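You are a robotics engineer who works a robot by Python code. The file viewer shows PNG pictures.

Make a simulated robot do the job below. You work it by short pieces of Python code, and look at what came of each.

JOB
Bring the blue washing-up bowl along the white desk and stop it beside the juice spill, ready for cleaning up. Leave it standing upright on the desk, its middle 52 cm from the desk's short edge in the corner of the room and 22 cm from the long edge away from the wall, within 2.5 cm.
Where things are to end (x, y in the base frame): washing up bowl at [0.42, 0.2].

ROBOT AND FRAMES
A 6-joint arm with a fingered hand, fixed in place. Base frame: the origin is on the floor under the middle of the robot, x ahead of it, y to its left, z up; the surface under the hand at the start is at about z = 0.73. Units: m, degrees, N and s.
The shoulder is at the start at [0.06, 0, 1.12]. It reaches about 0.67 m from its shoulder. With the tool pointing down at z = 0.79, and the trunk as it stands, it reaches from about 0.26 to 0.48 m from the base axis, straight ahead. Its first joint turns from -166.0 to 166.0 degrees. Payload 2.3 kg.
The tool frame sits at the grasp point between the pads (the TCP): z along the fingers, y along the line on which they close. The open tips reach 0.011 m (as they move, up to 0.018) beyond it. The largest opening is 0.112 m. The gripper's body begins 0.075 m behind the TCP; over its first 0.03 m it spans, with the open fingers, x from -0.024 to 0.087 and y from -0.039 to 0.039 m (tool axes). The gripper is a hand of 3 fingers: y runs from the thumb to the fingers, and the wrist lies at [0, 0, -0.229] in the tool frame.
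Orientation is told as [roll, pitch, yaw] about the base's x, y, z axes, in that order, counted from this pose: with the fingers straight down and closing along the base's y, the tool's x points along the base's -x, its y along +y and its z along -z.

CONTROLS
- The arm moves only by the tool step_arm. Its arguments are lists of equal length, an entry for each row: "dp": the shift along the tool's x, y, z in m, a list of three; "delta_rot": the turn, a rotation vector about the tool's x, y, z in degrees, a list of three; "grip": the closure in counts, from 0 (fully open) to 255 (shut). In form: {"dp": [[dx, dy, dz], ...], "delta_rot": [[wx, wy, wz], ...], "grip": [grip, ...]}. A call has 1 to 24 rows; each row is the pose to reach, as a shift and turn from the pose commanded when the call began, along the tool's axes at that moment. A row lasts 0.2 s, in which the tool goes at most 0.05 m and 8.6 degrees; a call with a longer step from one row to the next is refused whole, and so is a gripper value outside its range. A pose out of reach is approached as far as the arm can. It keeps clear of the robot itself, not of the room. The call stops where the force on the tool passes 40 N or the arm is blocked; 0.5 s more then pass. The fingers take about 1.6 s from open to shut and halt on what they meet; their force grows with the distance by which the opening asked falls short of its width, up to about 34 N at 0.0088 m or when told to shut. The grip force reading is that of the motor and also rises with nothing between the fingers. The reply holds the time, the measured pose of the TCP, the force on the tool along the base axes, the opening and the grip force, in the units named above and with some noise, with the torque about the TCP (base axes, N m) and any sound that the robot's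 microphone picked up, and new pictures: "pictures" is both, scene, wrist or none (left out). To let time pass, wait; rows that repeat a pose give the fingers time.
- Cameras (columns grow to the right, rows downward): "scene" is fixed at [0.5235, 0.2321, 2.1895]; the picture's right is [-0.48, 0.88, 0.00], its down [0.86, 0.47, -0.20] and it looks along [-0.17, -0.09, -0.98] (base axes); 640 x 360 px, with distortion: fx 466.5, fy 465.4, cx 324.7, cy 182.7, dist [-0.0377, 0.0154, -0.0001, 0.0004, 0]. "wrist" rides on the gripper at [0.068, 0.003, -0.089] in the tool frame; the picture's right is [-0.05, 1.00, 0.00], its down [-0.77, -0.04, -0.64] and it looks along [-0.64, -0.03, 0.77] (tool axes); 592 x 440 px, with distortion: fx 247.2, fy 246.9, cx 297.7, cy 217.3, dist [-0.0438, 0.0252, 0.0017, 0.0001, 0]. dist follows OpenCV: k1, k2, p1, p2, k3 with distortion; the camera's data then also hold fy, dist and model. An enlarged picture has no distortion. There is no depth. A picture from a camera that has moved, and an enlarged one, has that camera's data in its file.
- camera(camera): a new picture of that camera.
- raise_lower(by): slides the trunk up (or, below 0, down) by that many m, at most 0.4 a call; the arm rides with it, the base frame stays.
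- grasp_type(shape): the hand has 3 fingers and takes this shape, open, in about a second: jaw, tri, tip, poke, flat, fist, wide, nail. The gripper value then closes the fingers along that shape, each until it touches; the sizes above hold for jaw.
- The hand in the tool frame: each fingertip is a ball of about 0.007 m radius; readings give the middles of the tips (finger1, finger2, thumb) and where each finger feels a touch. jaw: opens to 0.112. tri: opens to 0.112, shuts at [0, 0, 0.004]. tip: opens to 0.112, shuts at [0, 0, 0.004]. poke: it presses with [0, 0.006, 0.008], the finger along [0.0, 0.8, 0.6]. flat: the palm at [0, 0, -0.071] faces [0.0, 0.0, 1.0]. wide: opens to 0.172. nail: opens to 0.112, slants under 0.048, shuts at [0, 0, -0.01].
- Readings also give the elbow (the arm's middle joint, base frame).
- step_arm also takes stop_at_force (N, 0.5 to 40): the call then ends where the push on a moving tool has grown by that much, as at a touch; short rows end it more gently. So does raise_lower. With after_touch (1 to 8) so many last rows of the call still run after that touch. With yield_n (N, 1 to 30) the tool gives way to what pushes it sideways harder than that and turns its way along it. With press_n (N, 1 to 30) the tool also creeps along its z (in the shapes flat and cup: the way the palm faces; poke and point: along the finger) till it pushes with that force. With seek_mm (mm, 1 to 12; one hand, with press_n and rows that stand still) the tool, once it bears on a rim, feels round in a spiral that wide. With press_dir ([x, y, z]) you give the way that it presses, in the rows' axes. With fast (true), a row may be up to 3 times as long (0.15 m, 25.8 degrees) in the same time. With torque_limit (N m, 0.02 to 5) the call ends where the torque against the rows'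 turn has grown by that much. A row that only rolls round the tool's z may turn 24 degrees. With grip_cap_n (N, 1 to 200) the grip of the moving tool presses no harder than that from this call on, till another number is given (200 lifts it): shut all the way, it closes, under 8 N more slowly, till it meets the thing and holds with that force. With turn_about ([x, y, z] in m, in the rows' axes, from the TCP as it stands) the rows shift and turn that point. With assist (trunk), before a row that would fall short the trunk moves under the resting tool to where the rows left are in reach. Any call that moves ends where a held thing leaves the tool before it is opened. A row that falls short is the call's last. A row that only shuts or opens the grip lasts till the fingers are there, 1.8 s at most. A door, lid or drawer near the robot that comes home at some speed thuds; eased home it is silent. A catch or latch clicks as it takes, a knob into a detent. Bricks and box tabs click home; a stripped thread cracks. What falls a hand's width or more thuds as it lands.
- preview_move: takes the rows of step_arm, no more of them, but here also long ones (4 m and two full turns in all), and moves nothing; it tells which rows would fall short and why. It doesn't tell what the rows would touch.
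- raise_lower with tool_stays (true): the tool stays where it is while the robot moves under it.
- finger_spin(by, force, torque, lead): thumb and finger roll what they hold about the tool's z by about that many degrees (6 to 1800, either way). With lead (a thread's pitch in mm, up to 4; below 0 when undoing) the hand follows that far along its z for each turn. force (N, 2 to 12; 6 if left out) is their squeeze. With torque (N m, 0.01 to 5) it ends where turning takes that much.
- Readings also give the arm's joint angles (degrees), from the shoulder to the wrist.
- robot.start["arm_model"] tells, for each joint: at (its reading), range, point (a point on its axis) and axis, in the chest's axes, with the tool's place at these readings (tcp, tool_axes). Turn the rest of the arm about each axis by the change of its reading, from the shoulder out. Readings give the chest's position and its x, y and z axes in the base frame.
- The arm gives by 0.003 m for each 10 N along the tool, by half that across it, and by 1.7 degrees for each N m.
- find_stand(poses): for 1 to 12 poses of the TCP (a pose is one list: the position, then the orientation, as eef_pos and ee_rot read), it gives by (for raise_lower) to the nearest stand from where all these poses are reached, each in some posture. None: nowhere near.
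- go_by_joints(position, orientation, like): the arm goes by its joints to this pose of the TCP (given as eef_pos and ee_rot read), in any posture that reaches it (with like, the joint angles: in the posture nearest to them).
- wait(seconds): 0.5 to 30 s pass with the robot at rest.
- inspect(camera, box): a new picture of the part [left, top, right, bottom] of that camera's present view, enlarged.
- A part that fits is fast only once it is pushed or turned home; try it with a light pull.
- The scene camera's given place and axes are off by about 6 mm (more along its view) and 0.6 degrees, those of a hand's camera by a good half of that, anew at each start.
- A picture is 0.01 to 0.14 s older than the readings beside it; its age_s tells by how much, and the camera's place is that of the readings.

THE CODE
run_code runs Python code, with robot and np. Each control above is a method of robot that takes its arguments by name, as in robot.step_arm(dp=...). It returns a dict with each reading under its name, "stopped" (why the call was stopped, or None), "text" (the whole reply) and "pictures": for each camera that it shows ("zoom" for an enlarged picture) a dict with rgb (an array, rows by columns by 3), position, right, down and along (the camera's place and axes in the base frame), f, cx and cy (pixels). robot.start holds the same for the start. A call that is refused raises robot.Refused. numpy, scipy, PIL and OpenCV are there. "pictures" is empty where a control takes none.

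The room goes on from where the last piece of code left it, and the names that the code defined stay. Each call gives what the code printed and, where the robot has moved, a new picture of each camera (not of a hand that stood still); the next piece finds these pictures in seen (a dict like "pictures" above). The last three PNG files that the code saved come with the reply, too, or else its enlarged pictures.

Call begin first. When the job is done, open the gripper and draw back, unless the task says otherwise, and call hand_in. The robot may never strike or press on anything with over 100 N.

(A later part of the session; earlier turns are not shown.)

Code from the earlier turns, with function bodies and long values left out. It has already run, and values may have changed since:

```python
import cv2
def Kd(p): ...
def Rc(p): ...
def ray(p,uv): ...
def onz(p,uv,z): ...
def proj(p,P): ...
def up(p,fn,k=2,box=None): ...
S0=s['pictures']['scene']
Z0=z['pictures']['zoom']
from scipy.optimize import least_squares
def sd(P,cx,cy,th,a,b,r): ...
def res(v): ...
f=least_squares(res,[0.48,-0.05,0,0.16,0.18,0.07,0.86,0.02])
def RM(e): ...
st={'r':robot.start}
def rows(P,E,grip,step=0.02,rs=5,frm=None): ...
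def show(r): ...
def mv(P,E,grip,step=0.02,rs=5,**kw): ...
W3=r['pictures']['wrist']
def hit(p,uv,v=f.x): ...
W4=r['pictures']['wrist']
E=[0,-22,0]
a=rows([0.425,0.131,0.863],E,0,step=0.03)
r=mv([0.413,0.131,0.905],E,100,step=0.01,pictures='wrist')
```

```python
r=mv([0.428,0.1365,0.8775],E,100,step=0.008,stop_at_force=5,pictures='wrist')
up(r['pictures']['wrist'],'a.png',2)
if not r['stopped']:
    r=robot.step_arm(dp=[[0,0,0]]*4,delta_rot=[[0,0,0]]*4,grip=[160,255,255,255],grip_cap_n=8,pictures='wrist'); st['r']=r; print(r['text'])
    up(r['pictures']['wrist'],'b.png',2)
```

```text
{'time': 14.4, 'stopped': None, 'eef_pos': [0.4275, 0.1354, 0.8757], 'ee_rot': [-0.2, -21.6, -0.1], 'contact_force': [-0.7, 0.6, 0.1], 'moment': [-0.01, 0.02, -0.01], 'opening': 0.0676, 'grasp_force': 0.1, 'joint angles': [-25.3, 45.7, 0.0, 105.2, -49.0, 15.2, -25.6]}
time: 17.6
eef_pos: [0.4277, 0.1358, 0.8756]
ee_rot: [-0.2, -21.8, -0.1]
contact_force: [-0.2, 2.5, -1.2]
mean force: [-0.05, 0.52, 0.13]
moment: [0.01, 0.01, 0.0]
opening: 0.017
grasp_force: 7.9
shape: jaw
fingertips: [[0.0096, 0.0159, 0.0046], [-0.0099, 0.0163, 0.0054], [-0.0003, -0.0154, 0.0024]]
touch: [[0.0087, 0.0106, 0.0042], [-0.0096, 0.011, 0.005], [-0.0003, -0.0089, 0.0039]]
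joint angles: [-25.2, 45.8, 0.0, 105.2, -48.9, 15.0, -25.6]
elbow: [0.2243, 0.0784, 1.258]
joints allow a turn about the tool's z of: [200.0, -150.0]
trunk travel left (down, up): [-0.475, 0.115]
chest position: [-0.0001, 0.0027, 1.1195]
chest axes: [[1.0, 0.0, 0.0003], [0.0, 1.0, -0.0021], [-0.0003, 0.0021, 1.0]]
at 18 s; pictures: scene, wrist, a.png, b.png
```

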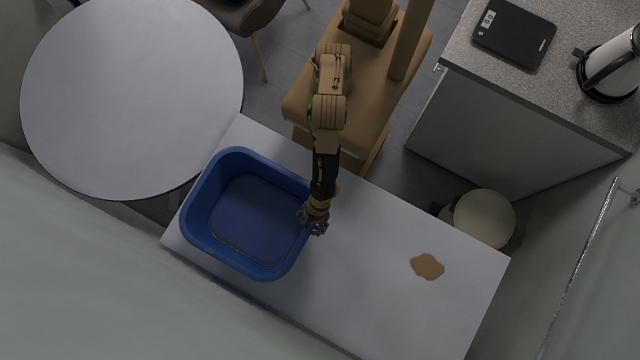

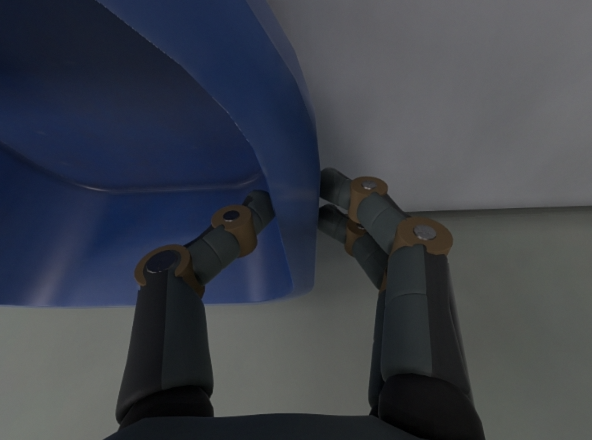

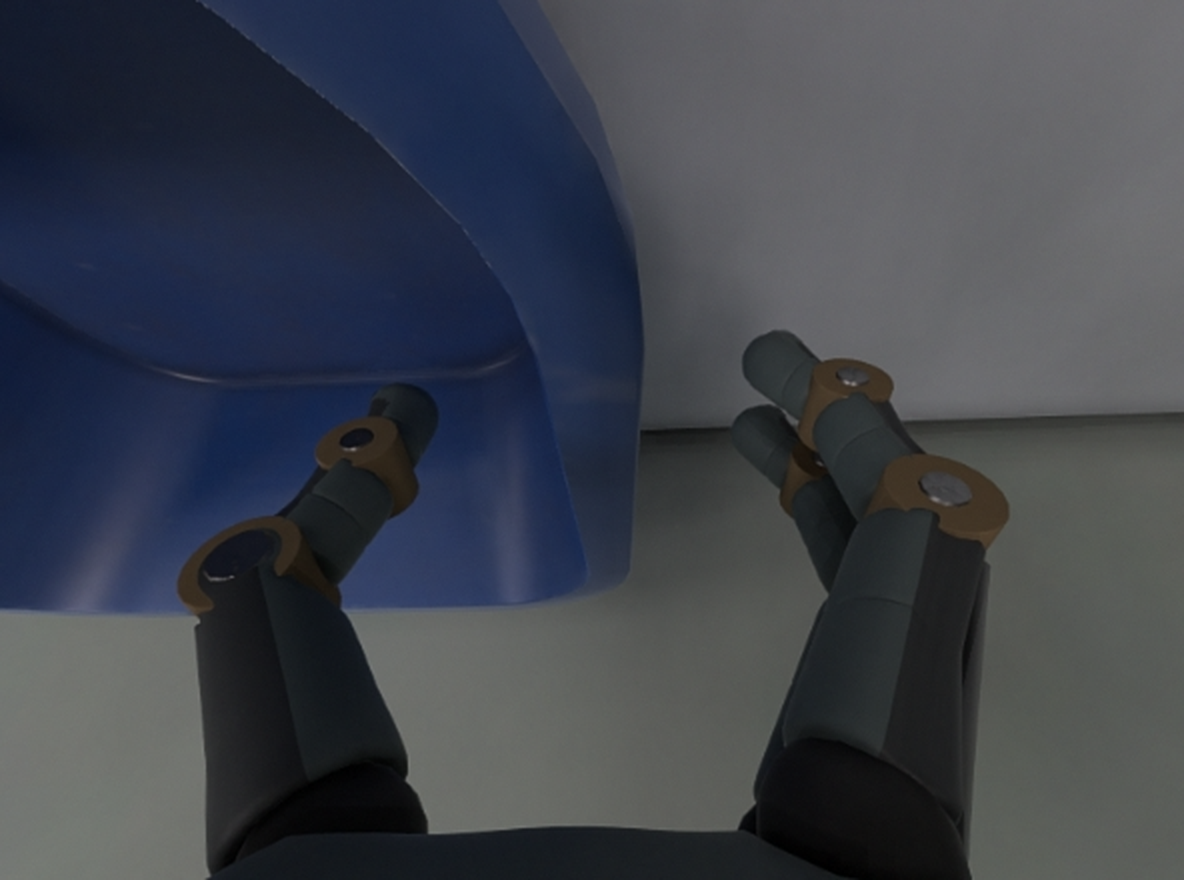

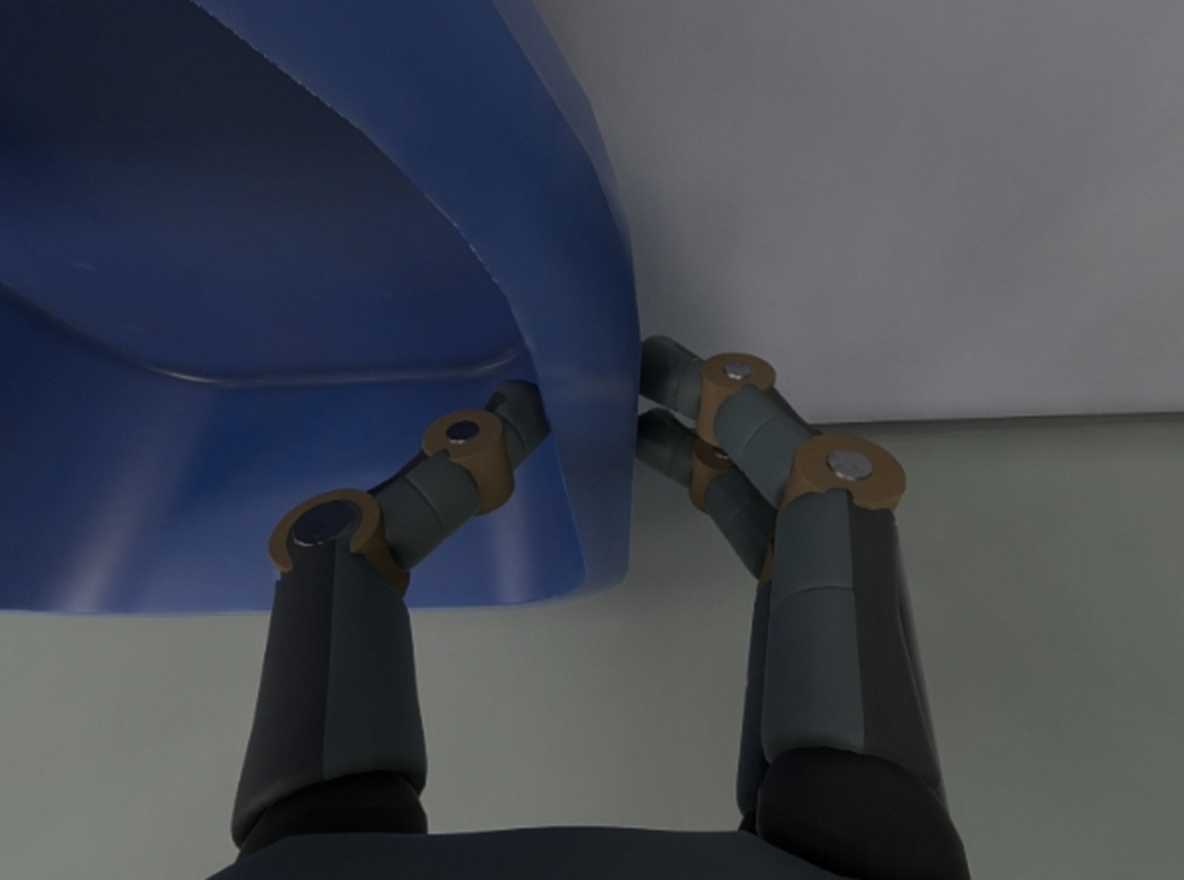

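```python
G0=np.array(st['r']['eef_pos']); EG=st['r']['ee_rot']; D=np.array([-0.049,0.2325,0])
def slide(fr,step=0.006):
    r=robot.step_arm(**rows(G0+D*fr,st['r']['ee_rot'],255,step),stop_at_force=15,pictures='wrist'); st['r']=r; show(r); print(r.get('touch'),r.get('sound')); return r
r=slide(0.21)
```

```text
{'time': 19.9, 'stopped': None, 'eef_pos': [0.4198, 0.1834, 0.8755], 'ee_rot': [-0.3, -21.8, -0.2], 'contact_force': [0.6, -1.7, -0.1], 'moment': [-0.03, 0.01, -0.02], 'opening': 0.0161, 'grasp_force': 8.4, 'joint angles': [-33.8, 48.3, 0.0, 99.1, -46.2, 21.7, -24.3]}
[[0.0101, 0.0097, 0.0039], [-0.01, 0.0093, 0.0038], [0.0002, -0.0106, 0.0036]] None
at 20 s; pictures: scene, wrist
```

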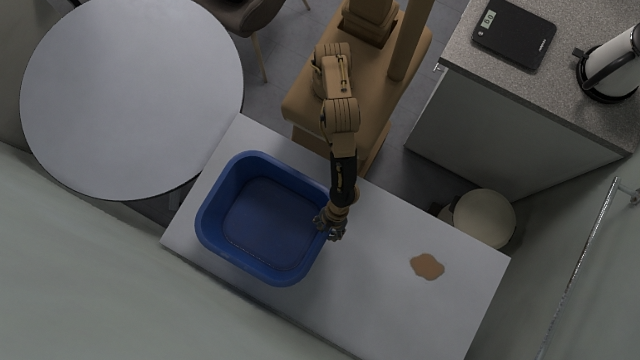

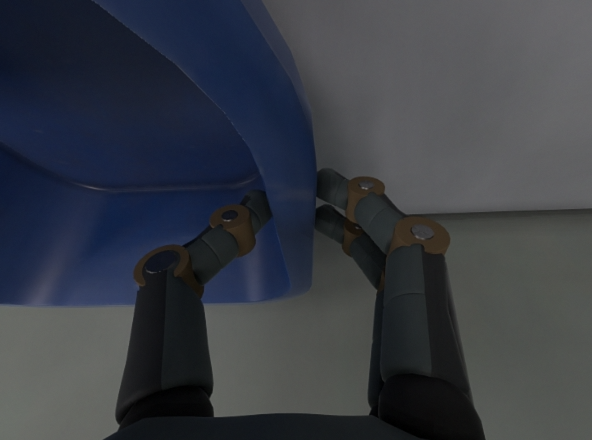

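```python
r=slide(0.55)
if not r['stopped']: r=slide(0.88)
z=robot.inspect(camera='scene',box=[220,160,400,340]); Z1=z['pictures']['zoom']; up(Z1,'c.png',2)
```

```text
{'time': 23.6, 'stopped': None, 'eef_pos': [0.4004, 0.2643, 0.8771], 'ee_rot': [-0.1, -21.7, -0.2], 'contact_force': [0.7, -0.9, -1.7], 'moment': [-0.02, 0.01, 0.01], 'opening': 0.0161, 'grasp_force': 7.8, 'joint angles': [-45.9, 54.7, 0.0, 83.5, -41.0, 35.2, -26.7]}
[[0.0094, 0.0097, 0.0044], [-0.0097, 0.01, 0.0049], [-0.0003, -0.0103, 0.0045]] None
{'time': 27.2, 'stopped': None, 'eef_pos': [0.3834, 0.3402, 0.8765], 'ee_rot': [-0.2, -21.7, -0.2], 'contact_force': [1.1, -1.2, -1.0], 'moment': [-0.01, -0.01, -0.03], 'opening': 0.0161, 'grasp_force': 8.5, 'joint angles': [-54.8, 67.0, 0.0, 56.7, -39.2, 54.1, -33.5]}
[[0.0099, 0.01, 0.0039], [-0.0096, 0.01, 0.0054], [0.0006, -0.0093, 0.004]] None
at 27 s; pictures: scene, wrist, c.png
```

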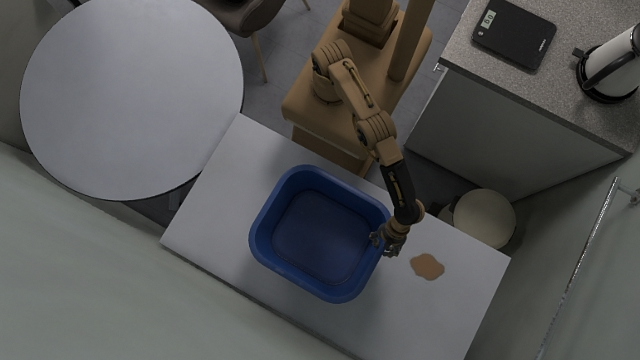

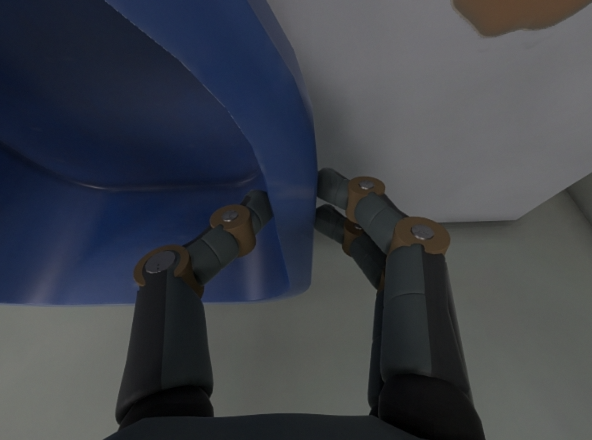

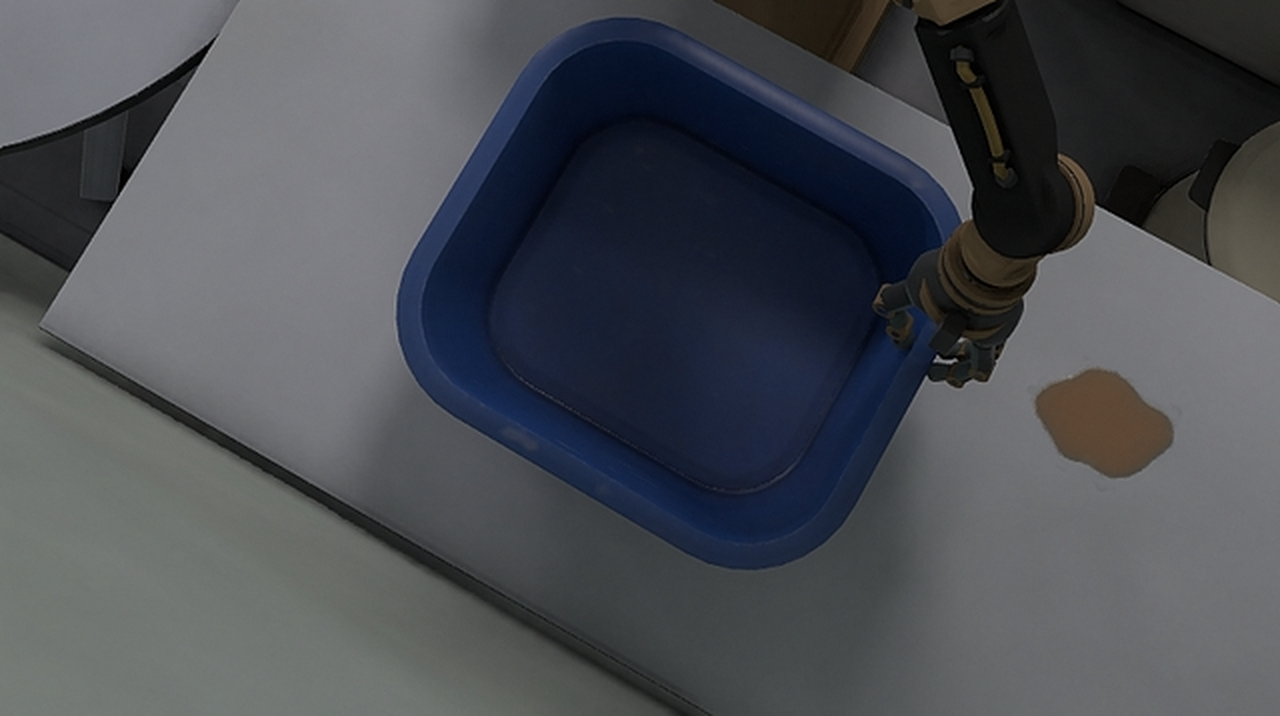

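```python
def outline(Z):
    im=Z['rgb'].astype(int); m=((im[...,2]-im[...,0])>22).astype(np.uint8)
    m=cv2.morphologyEx(m,cv2.MORPH_OPEN,np.ones((3,3),np.uint8))
    c=max(cv2.findContours(m,cv2.RETR_EXTERNAL,cv2.CHAIN_APPROX_NONE)[0],key=cv2.contourArea)
    return c.reshape(-1,2).astype(float)
def fitb(Z,g,z=0.877):
    P=onz(Z,outline(Z),z)
    q=least_squares(lambda v:sd(P,*v),list(g)+[0,0.159,0.178,0.085],loss='cauchy',f_scale=0.002); return q.x.round(4)
print(fitb(Z0,[0.47,-0.035]),fitb(Z1,[0.425,0.17]))
r=slide(1.0,step=0.004)
z=robot.inspect(camera='scene',box=[220,160,400,340]); Z2=z['pictures']['zoom']
print(fitb(Z2,[0.42,0.2]))
```

```text
[ 0.4702 -0.0381 -0.0059  0.1591  0.1794  0.0867] [ 0.4237  0.1638 -0.0148  0.1587  0.1785  0.086 ]
{'time': 29.2, 'stopped': None, 'eef_pos': [0.378, 0.3678, 0.8762], 'ee_rot': [-0.2, -21.9, -0.2], 'contact_force': [0.2, -2.6, 3.9], 'moment': [-0.02, 0.02, -0.01], 'opening': 0.0168, 'grasp_force': 8.5, 'joint angles': [-57.5, 76.6, 0.0, 36.4, -40.3, 67.0, -40.2]}
[[0.0105, 0.0099, 0.0042], [-0.0107, 0.0099, 0.0036], [0.0003, -0.0109, 0.0041]] None
[ 0.4179  0.1911 -0.0241  0.1587  0.1784  0.0857]
at 29 s; pictures: scene, wrist, 040_zoom.png
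```

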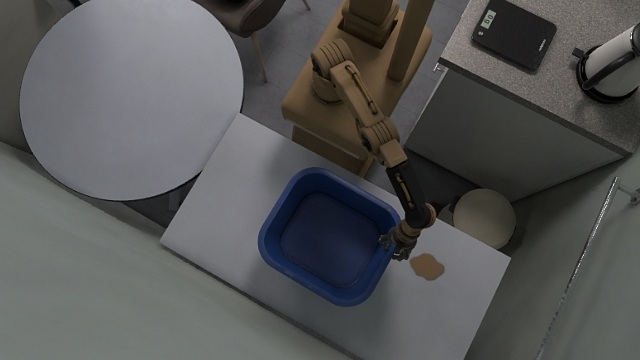

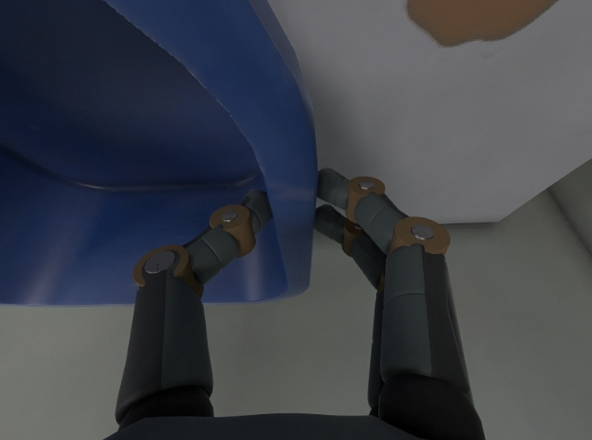

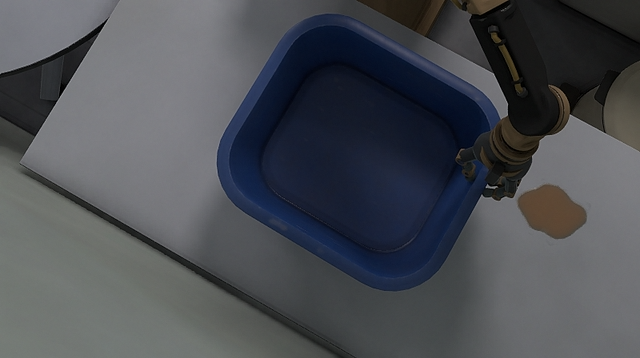

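```python
r=robot.step_arm(dp=[[0,0,0]]*5,delta_rot=[[0,0,0]]*5,grip=[220,190,160,120,100]); st['r']=r; show(r)
p=np.array(r['eef_pos'])
r=mv(p+[-0.03,-0.003,0.065],E,100,step=0.01,stop_at_force=8)
if not r['stopped']:
    r=mv([0.28,0.30,1.03],[0,-10,0],0,step=0.02)
    r=mv([0.25,0.20,1.05],[0,0,0],0,step=0.02,pictures='wrist'); W5=r['pictures']['wrist']; up(W5,'a.png',2)
```

```text
{'time': 33.8, 'stopped': None, 'eef_pos': [0.3777, 0.3673, 0.8764], 'ee_rot': [-0.2, -21.9, -0.2], 'contact_force': [-0.9, 0.0, -0.9], 'moment': [-0.01, 0.0, -0.01], 'opening': 0.0665, 'grasp_force': 0.0, 'joint angles': [-57.4, 75.6, 0.0, 38.4, -40.1, 65.7, -39.4]}
{'time': 37.2, 'stopped': None, 'eef_pos': [0.3499, 0.3646, 0.9422], 'ee_rot': [0.3, -21.7, -0.3], 'contact_force': [0.0, 0.7, -0.1], 'moment': [0.01, 0.02, 0.0], 'opening': 0.0665, 'grasp_force': 0.1, 'joint angles': [-60.3, 58.4, 0.0, 56.2, -40.4, 65.9, -36.4]}
{'time': 39.8, 'stopped': None, 'eef_pos': [0.2794, 0.3, 1.0297], 'ee_rot': [0.2, -10.2, 0.2], 'contact_force': [-0.6, -0.4, 0.2], 'moment': [0.02, -0.01, 0.06], 'opening': 0.1118, 'grasp_force': 0.1, 'joint angles': [-58.7, 29.5, 0.0, 81.9, -30.4, 74.7, -48.5]}
{'time': 41.4, 'stopped': None, 'eef_pos': [0.2508, 0.1989, 1.0507], 'ee_rot': [0.1, 0.0, 0.2], 'contact_force': [-0.5, 0.1, -0.3], 'moment': [-0.05, 0.01, 0.04], 'opening': 0.1118, 'grasp_force': 0.1, 'joint angles': [-45.5, 10.2, 0.0, 104.3, -21.6, 77.2, -66.5]}
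at 41 s; pictures: scene, wrist, a.png
```

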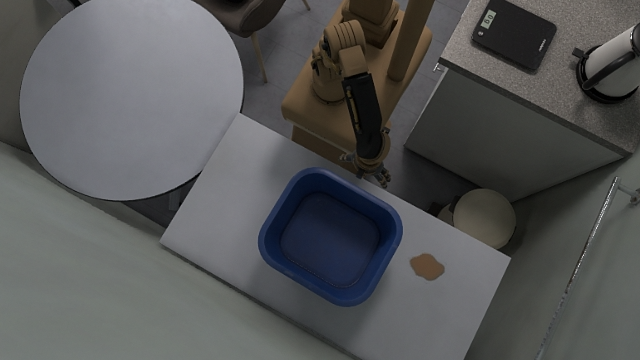

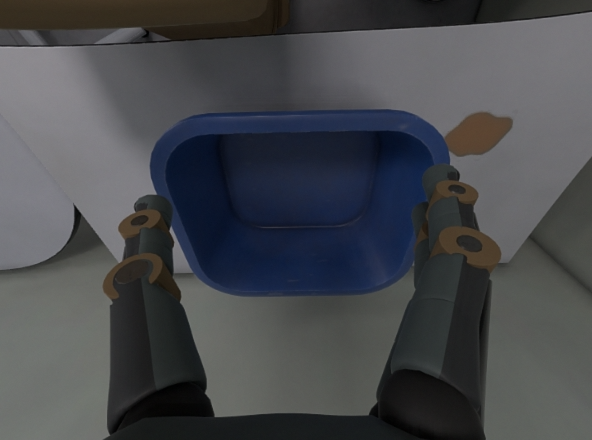

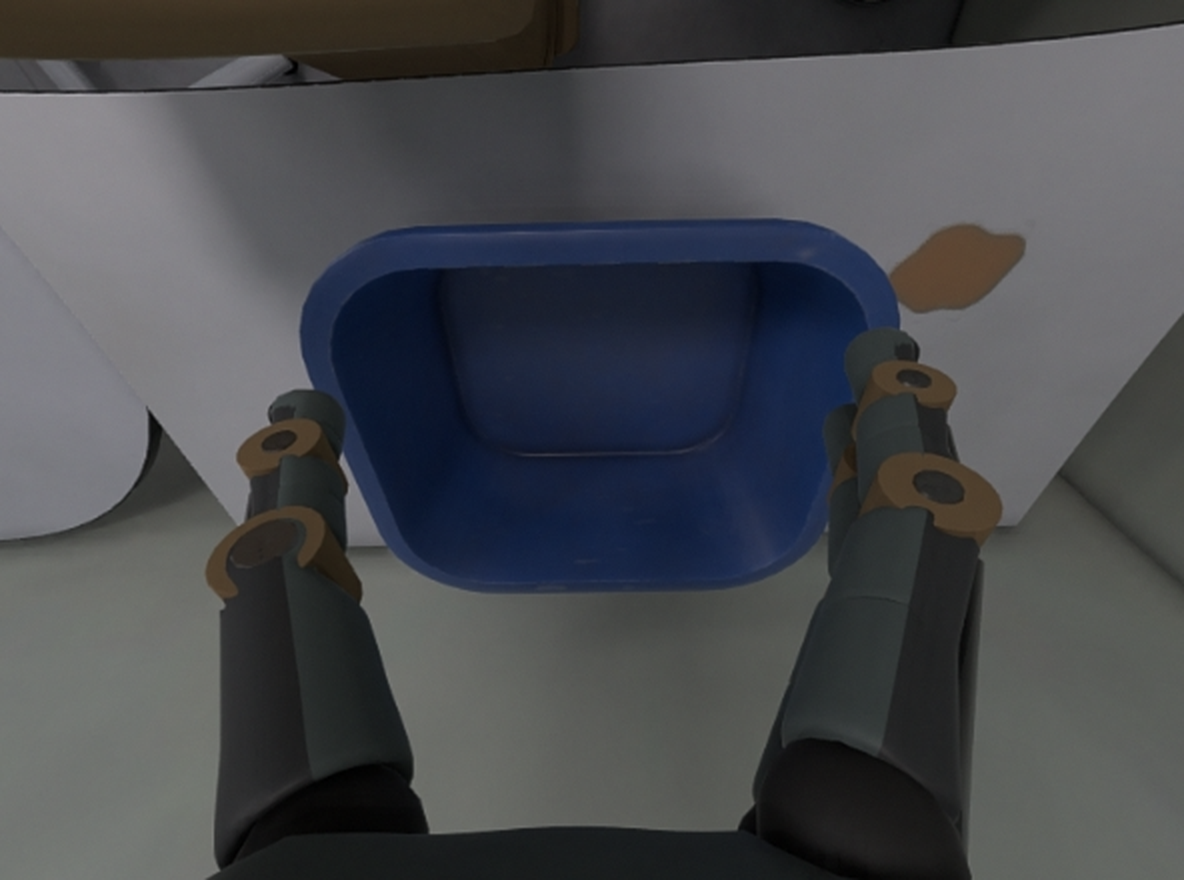

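```python
z=robot.inspect(camera='scene',box=[220,150,420,340]); Z3=z['pictures']['zoom']
a=fitb(Z3,[0.42,0.2]); b=fitb(W5,[0.42,0.2]); print('scene',a,'wrist',b)
c=onz(S0,[[240,113],[511,258],[465,359]],0.73)
print('scene: from long edge',a[0]-np.interp(a[1],c[:2,1],c[:2,0]),'from short edge',np.interp(a[0],c[1:,0],c[1:,1])-a[1])
e=onz(W5,np.array([[600,68],[1016,525],[1120,392]])/2,0.73); print(e.round(3))
print('wrist: from long edge',b[0]-e[0,0],'from short edge',e[1:,1].mean()-b[1])
```

```text
scene [ 0.4177  0.1922 -0.0278  0.1587  0.179   0.086 ] wrist [ 0.4238  0.1931 -0.0234  0.1643  0.1825  0.0893]
scene: from long edge 0.2190785112860914 from short edge 0.5254344559910605
[[0.201 0.204 0.73 ]
 [0.698 0.725 0.73 ]
 [0.489 0.724 0.73 ]]
wrist: from long edge 0.22280905556262984 from short edge 0.5313382661567116
at 41 s; pictures: 047_zoom.png
```

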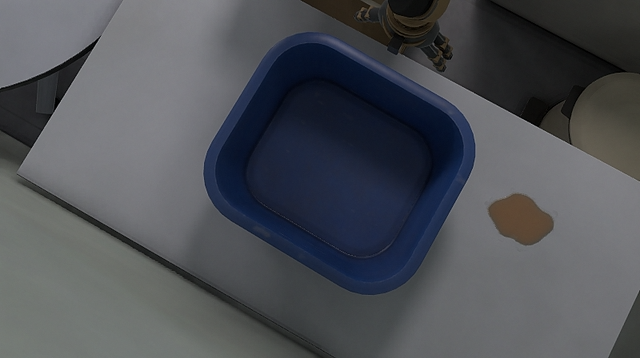

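Request:
hand_in()

```text
Handed in.
```

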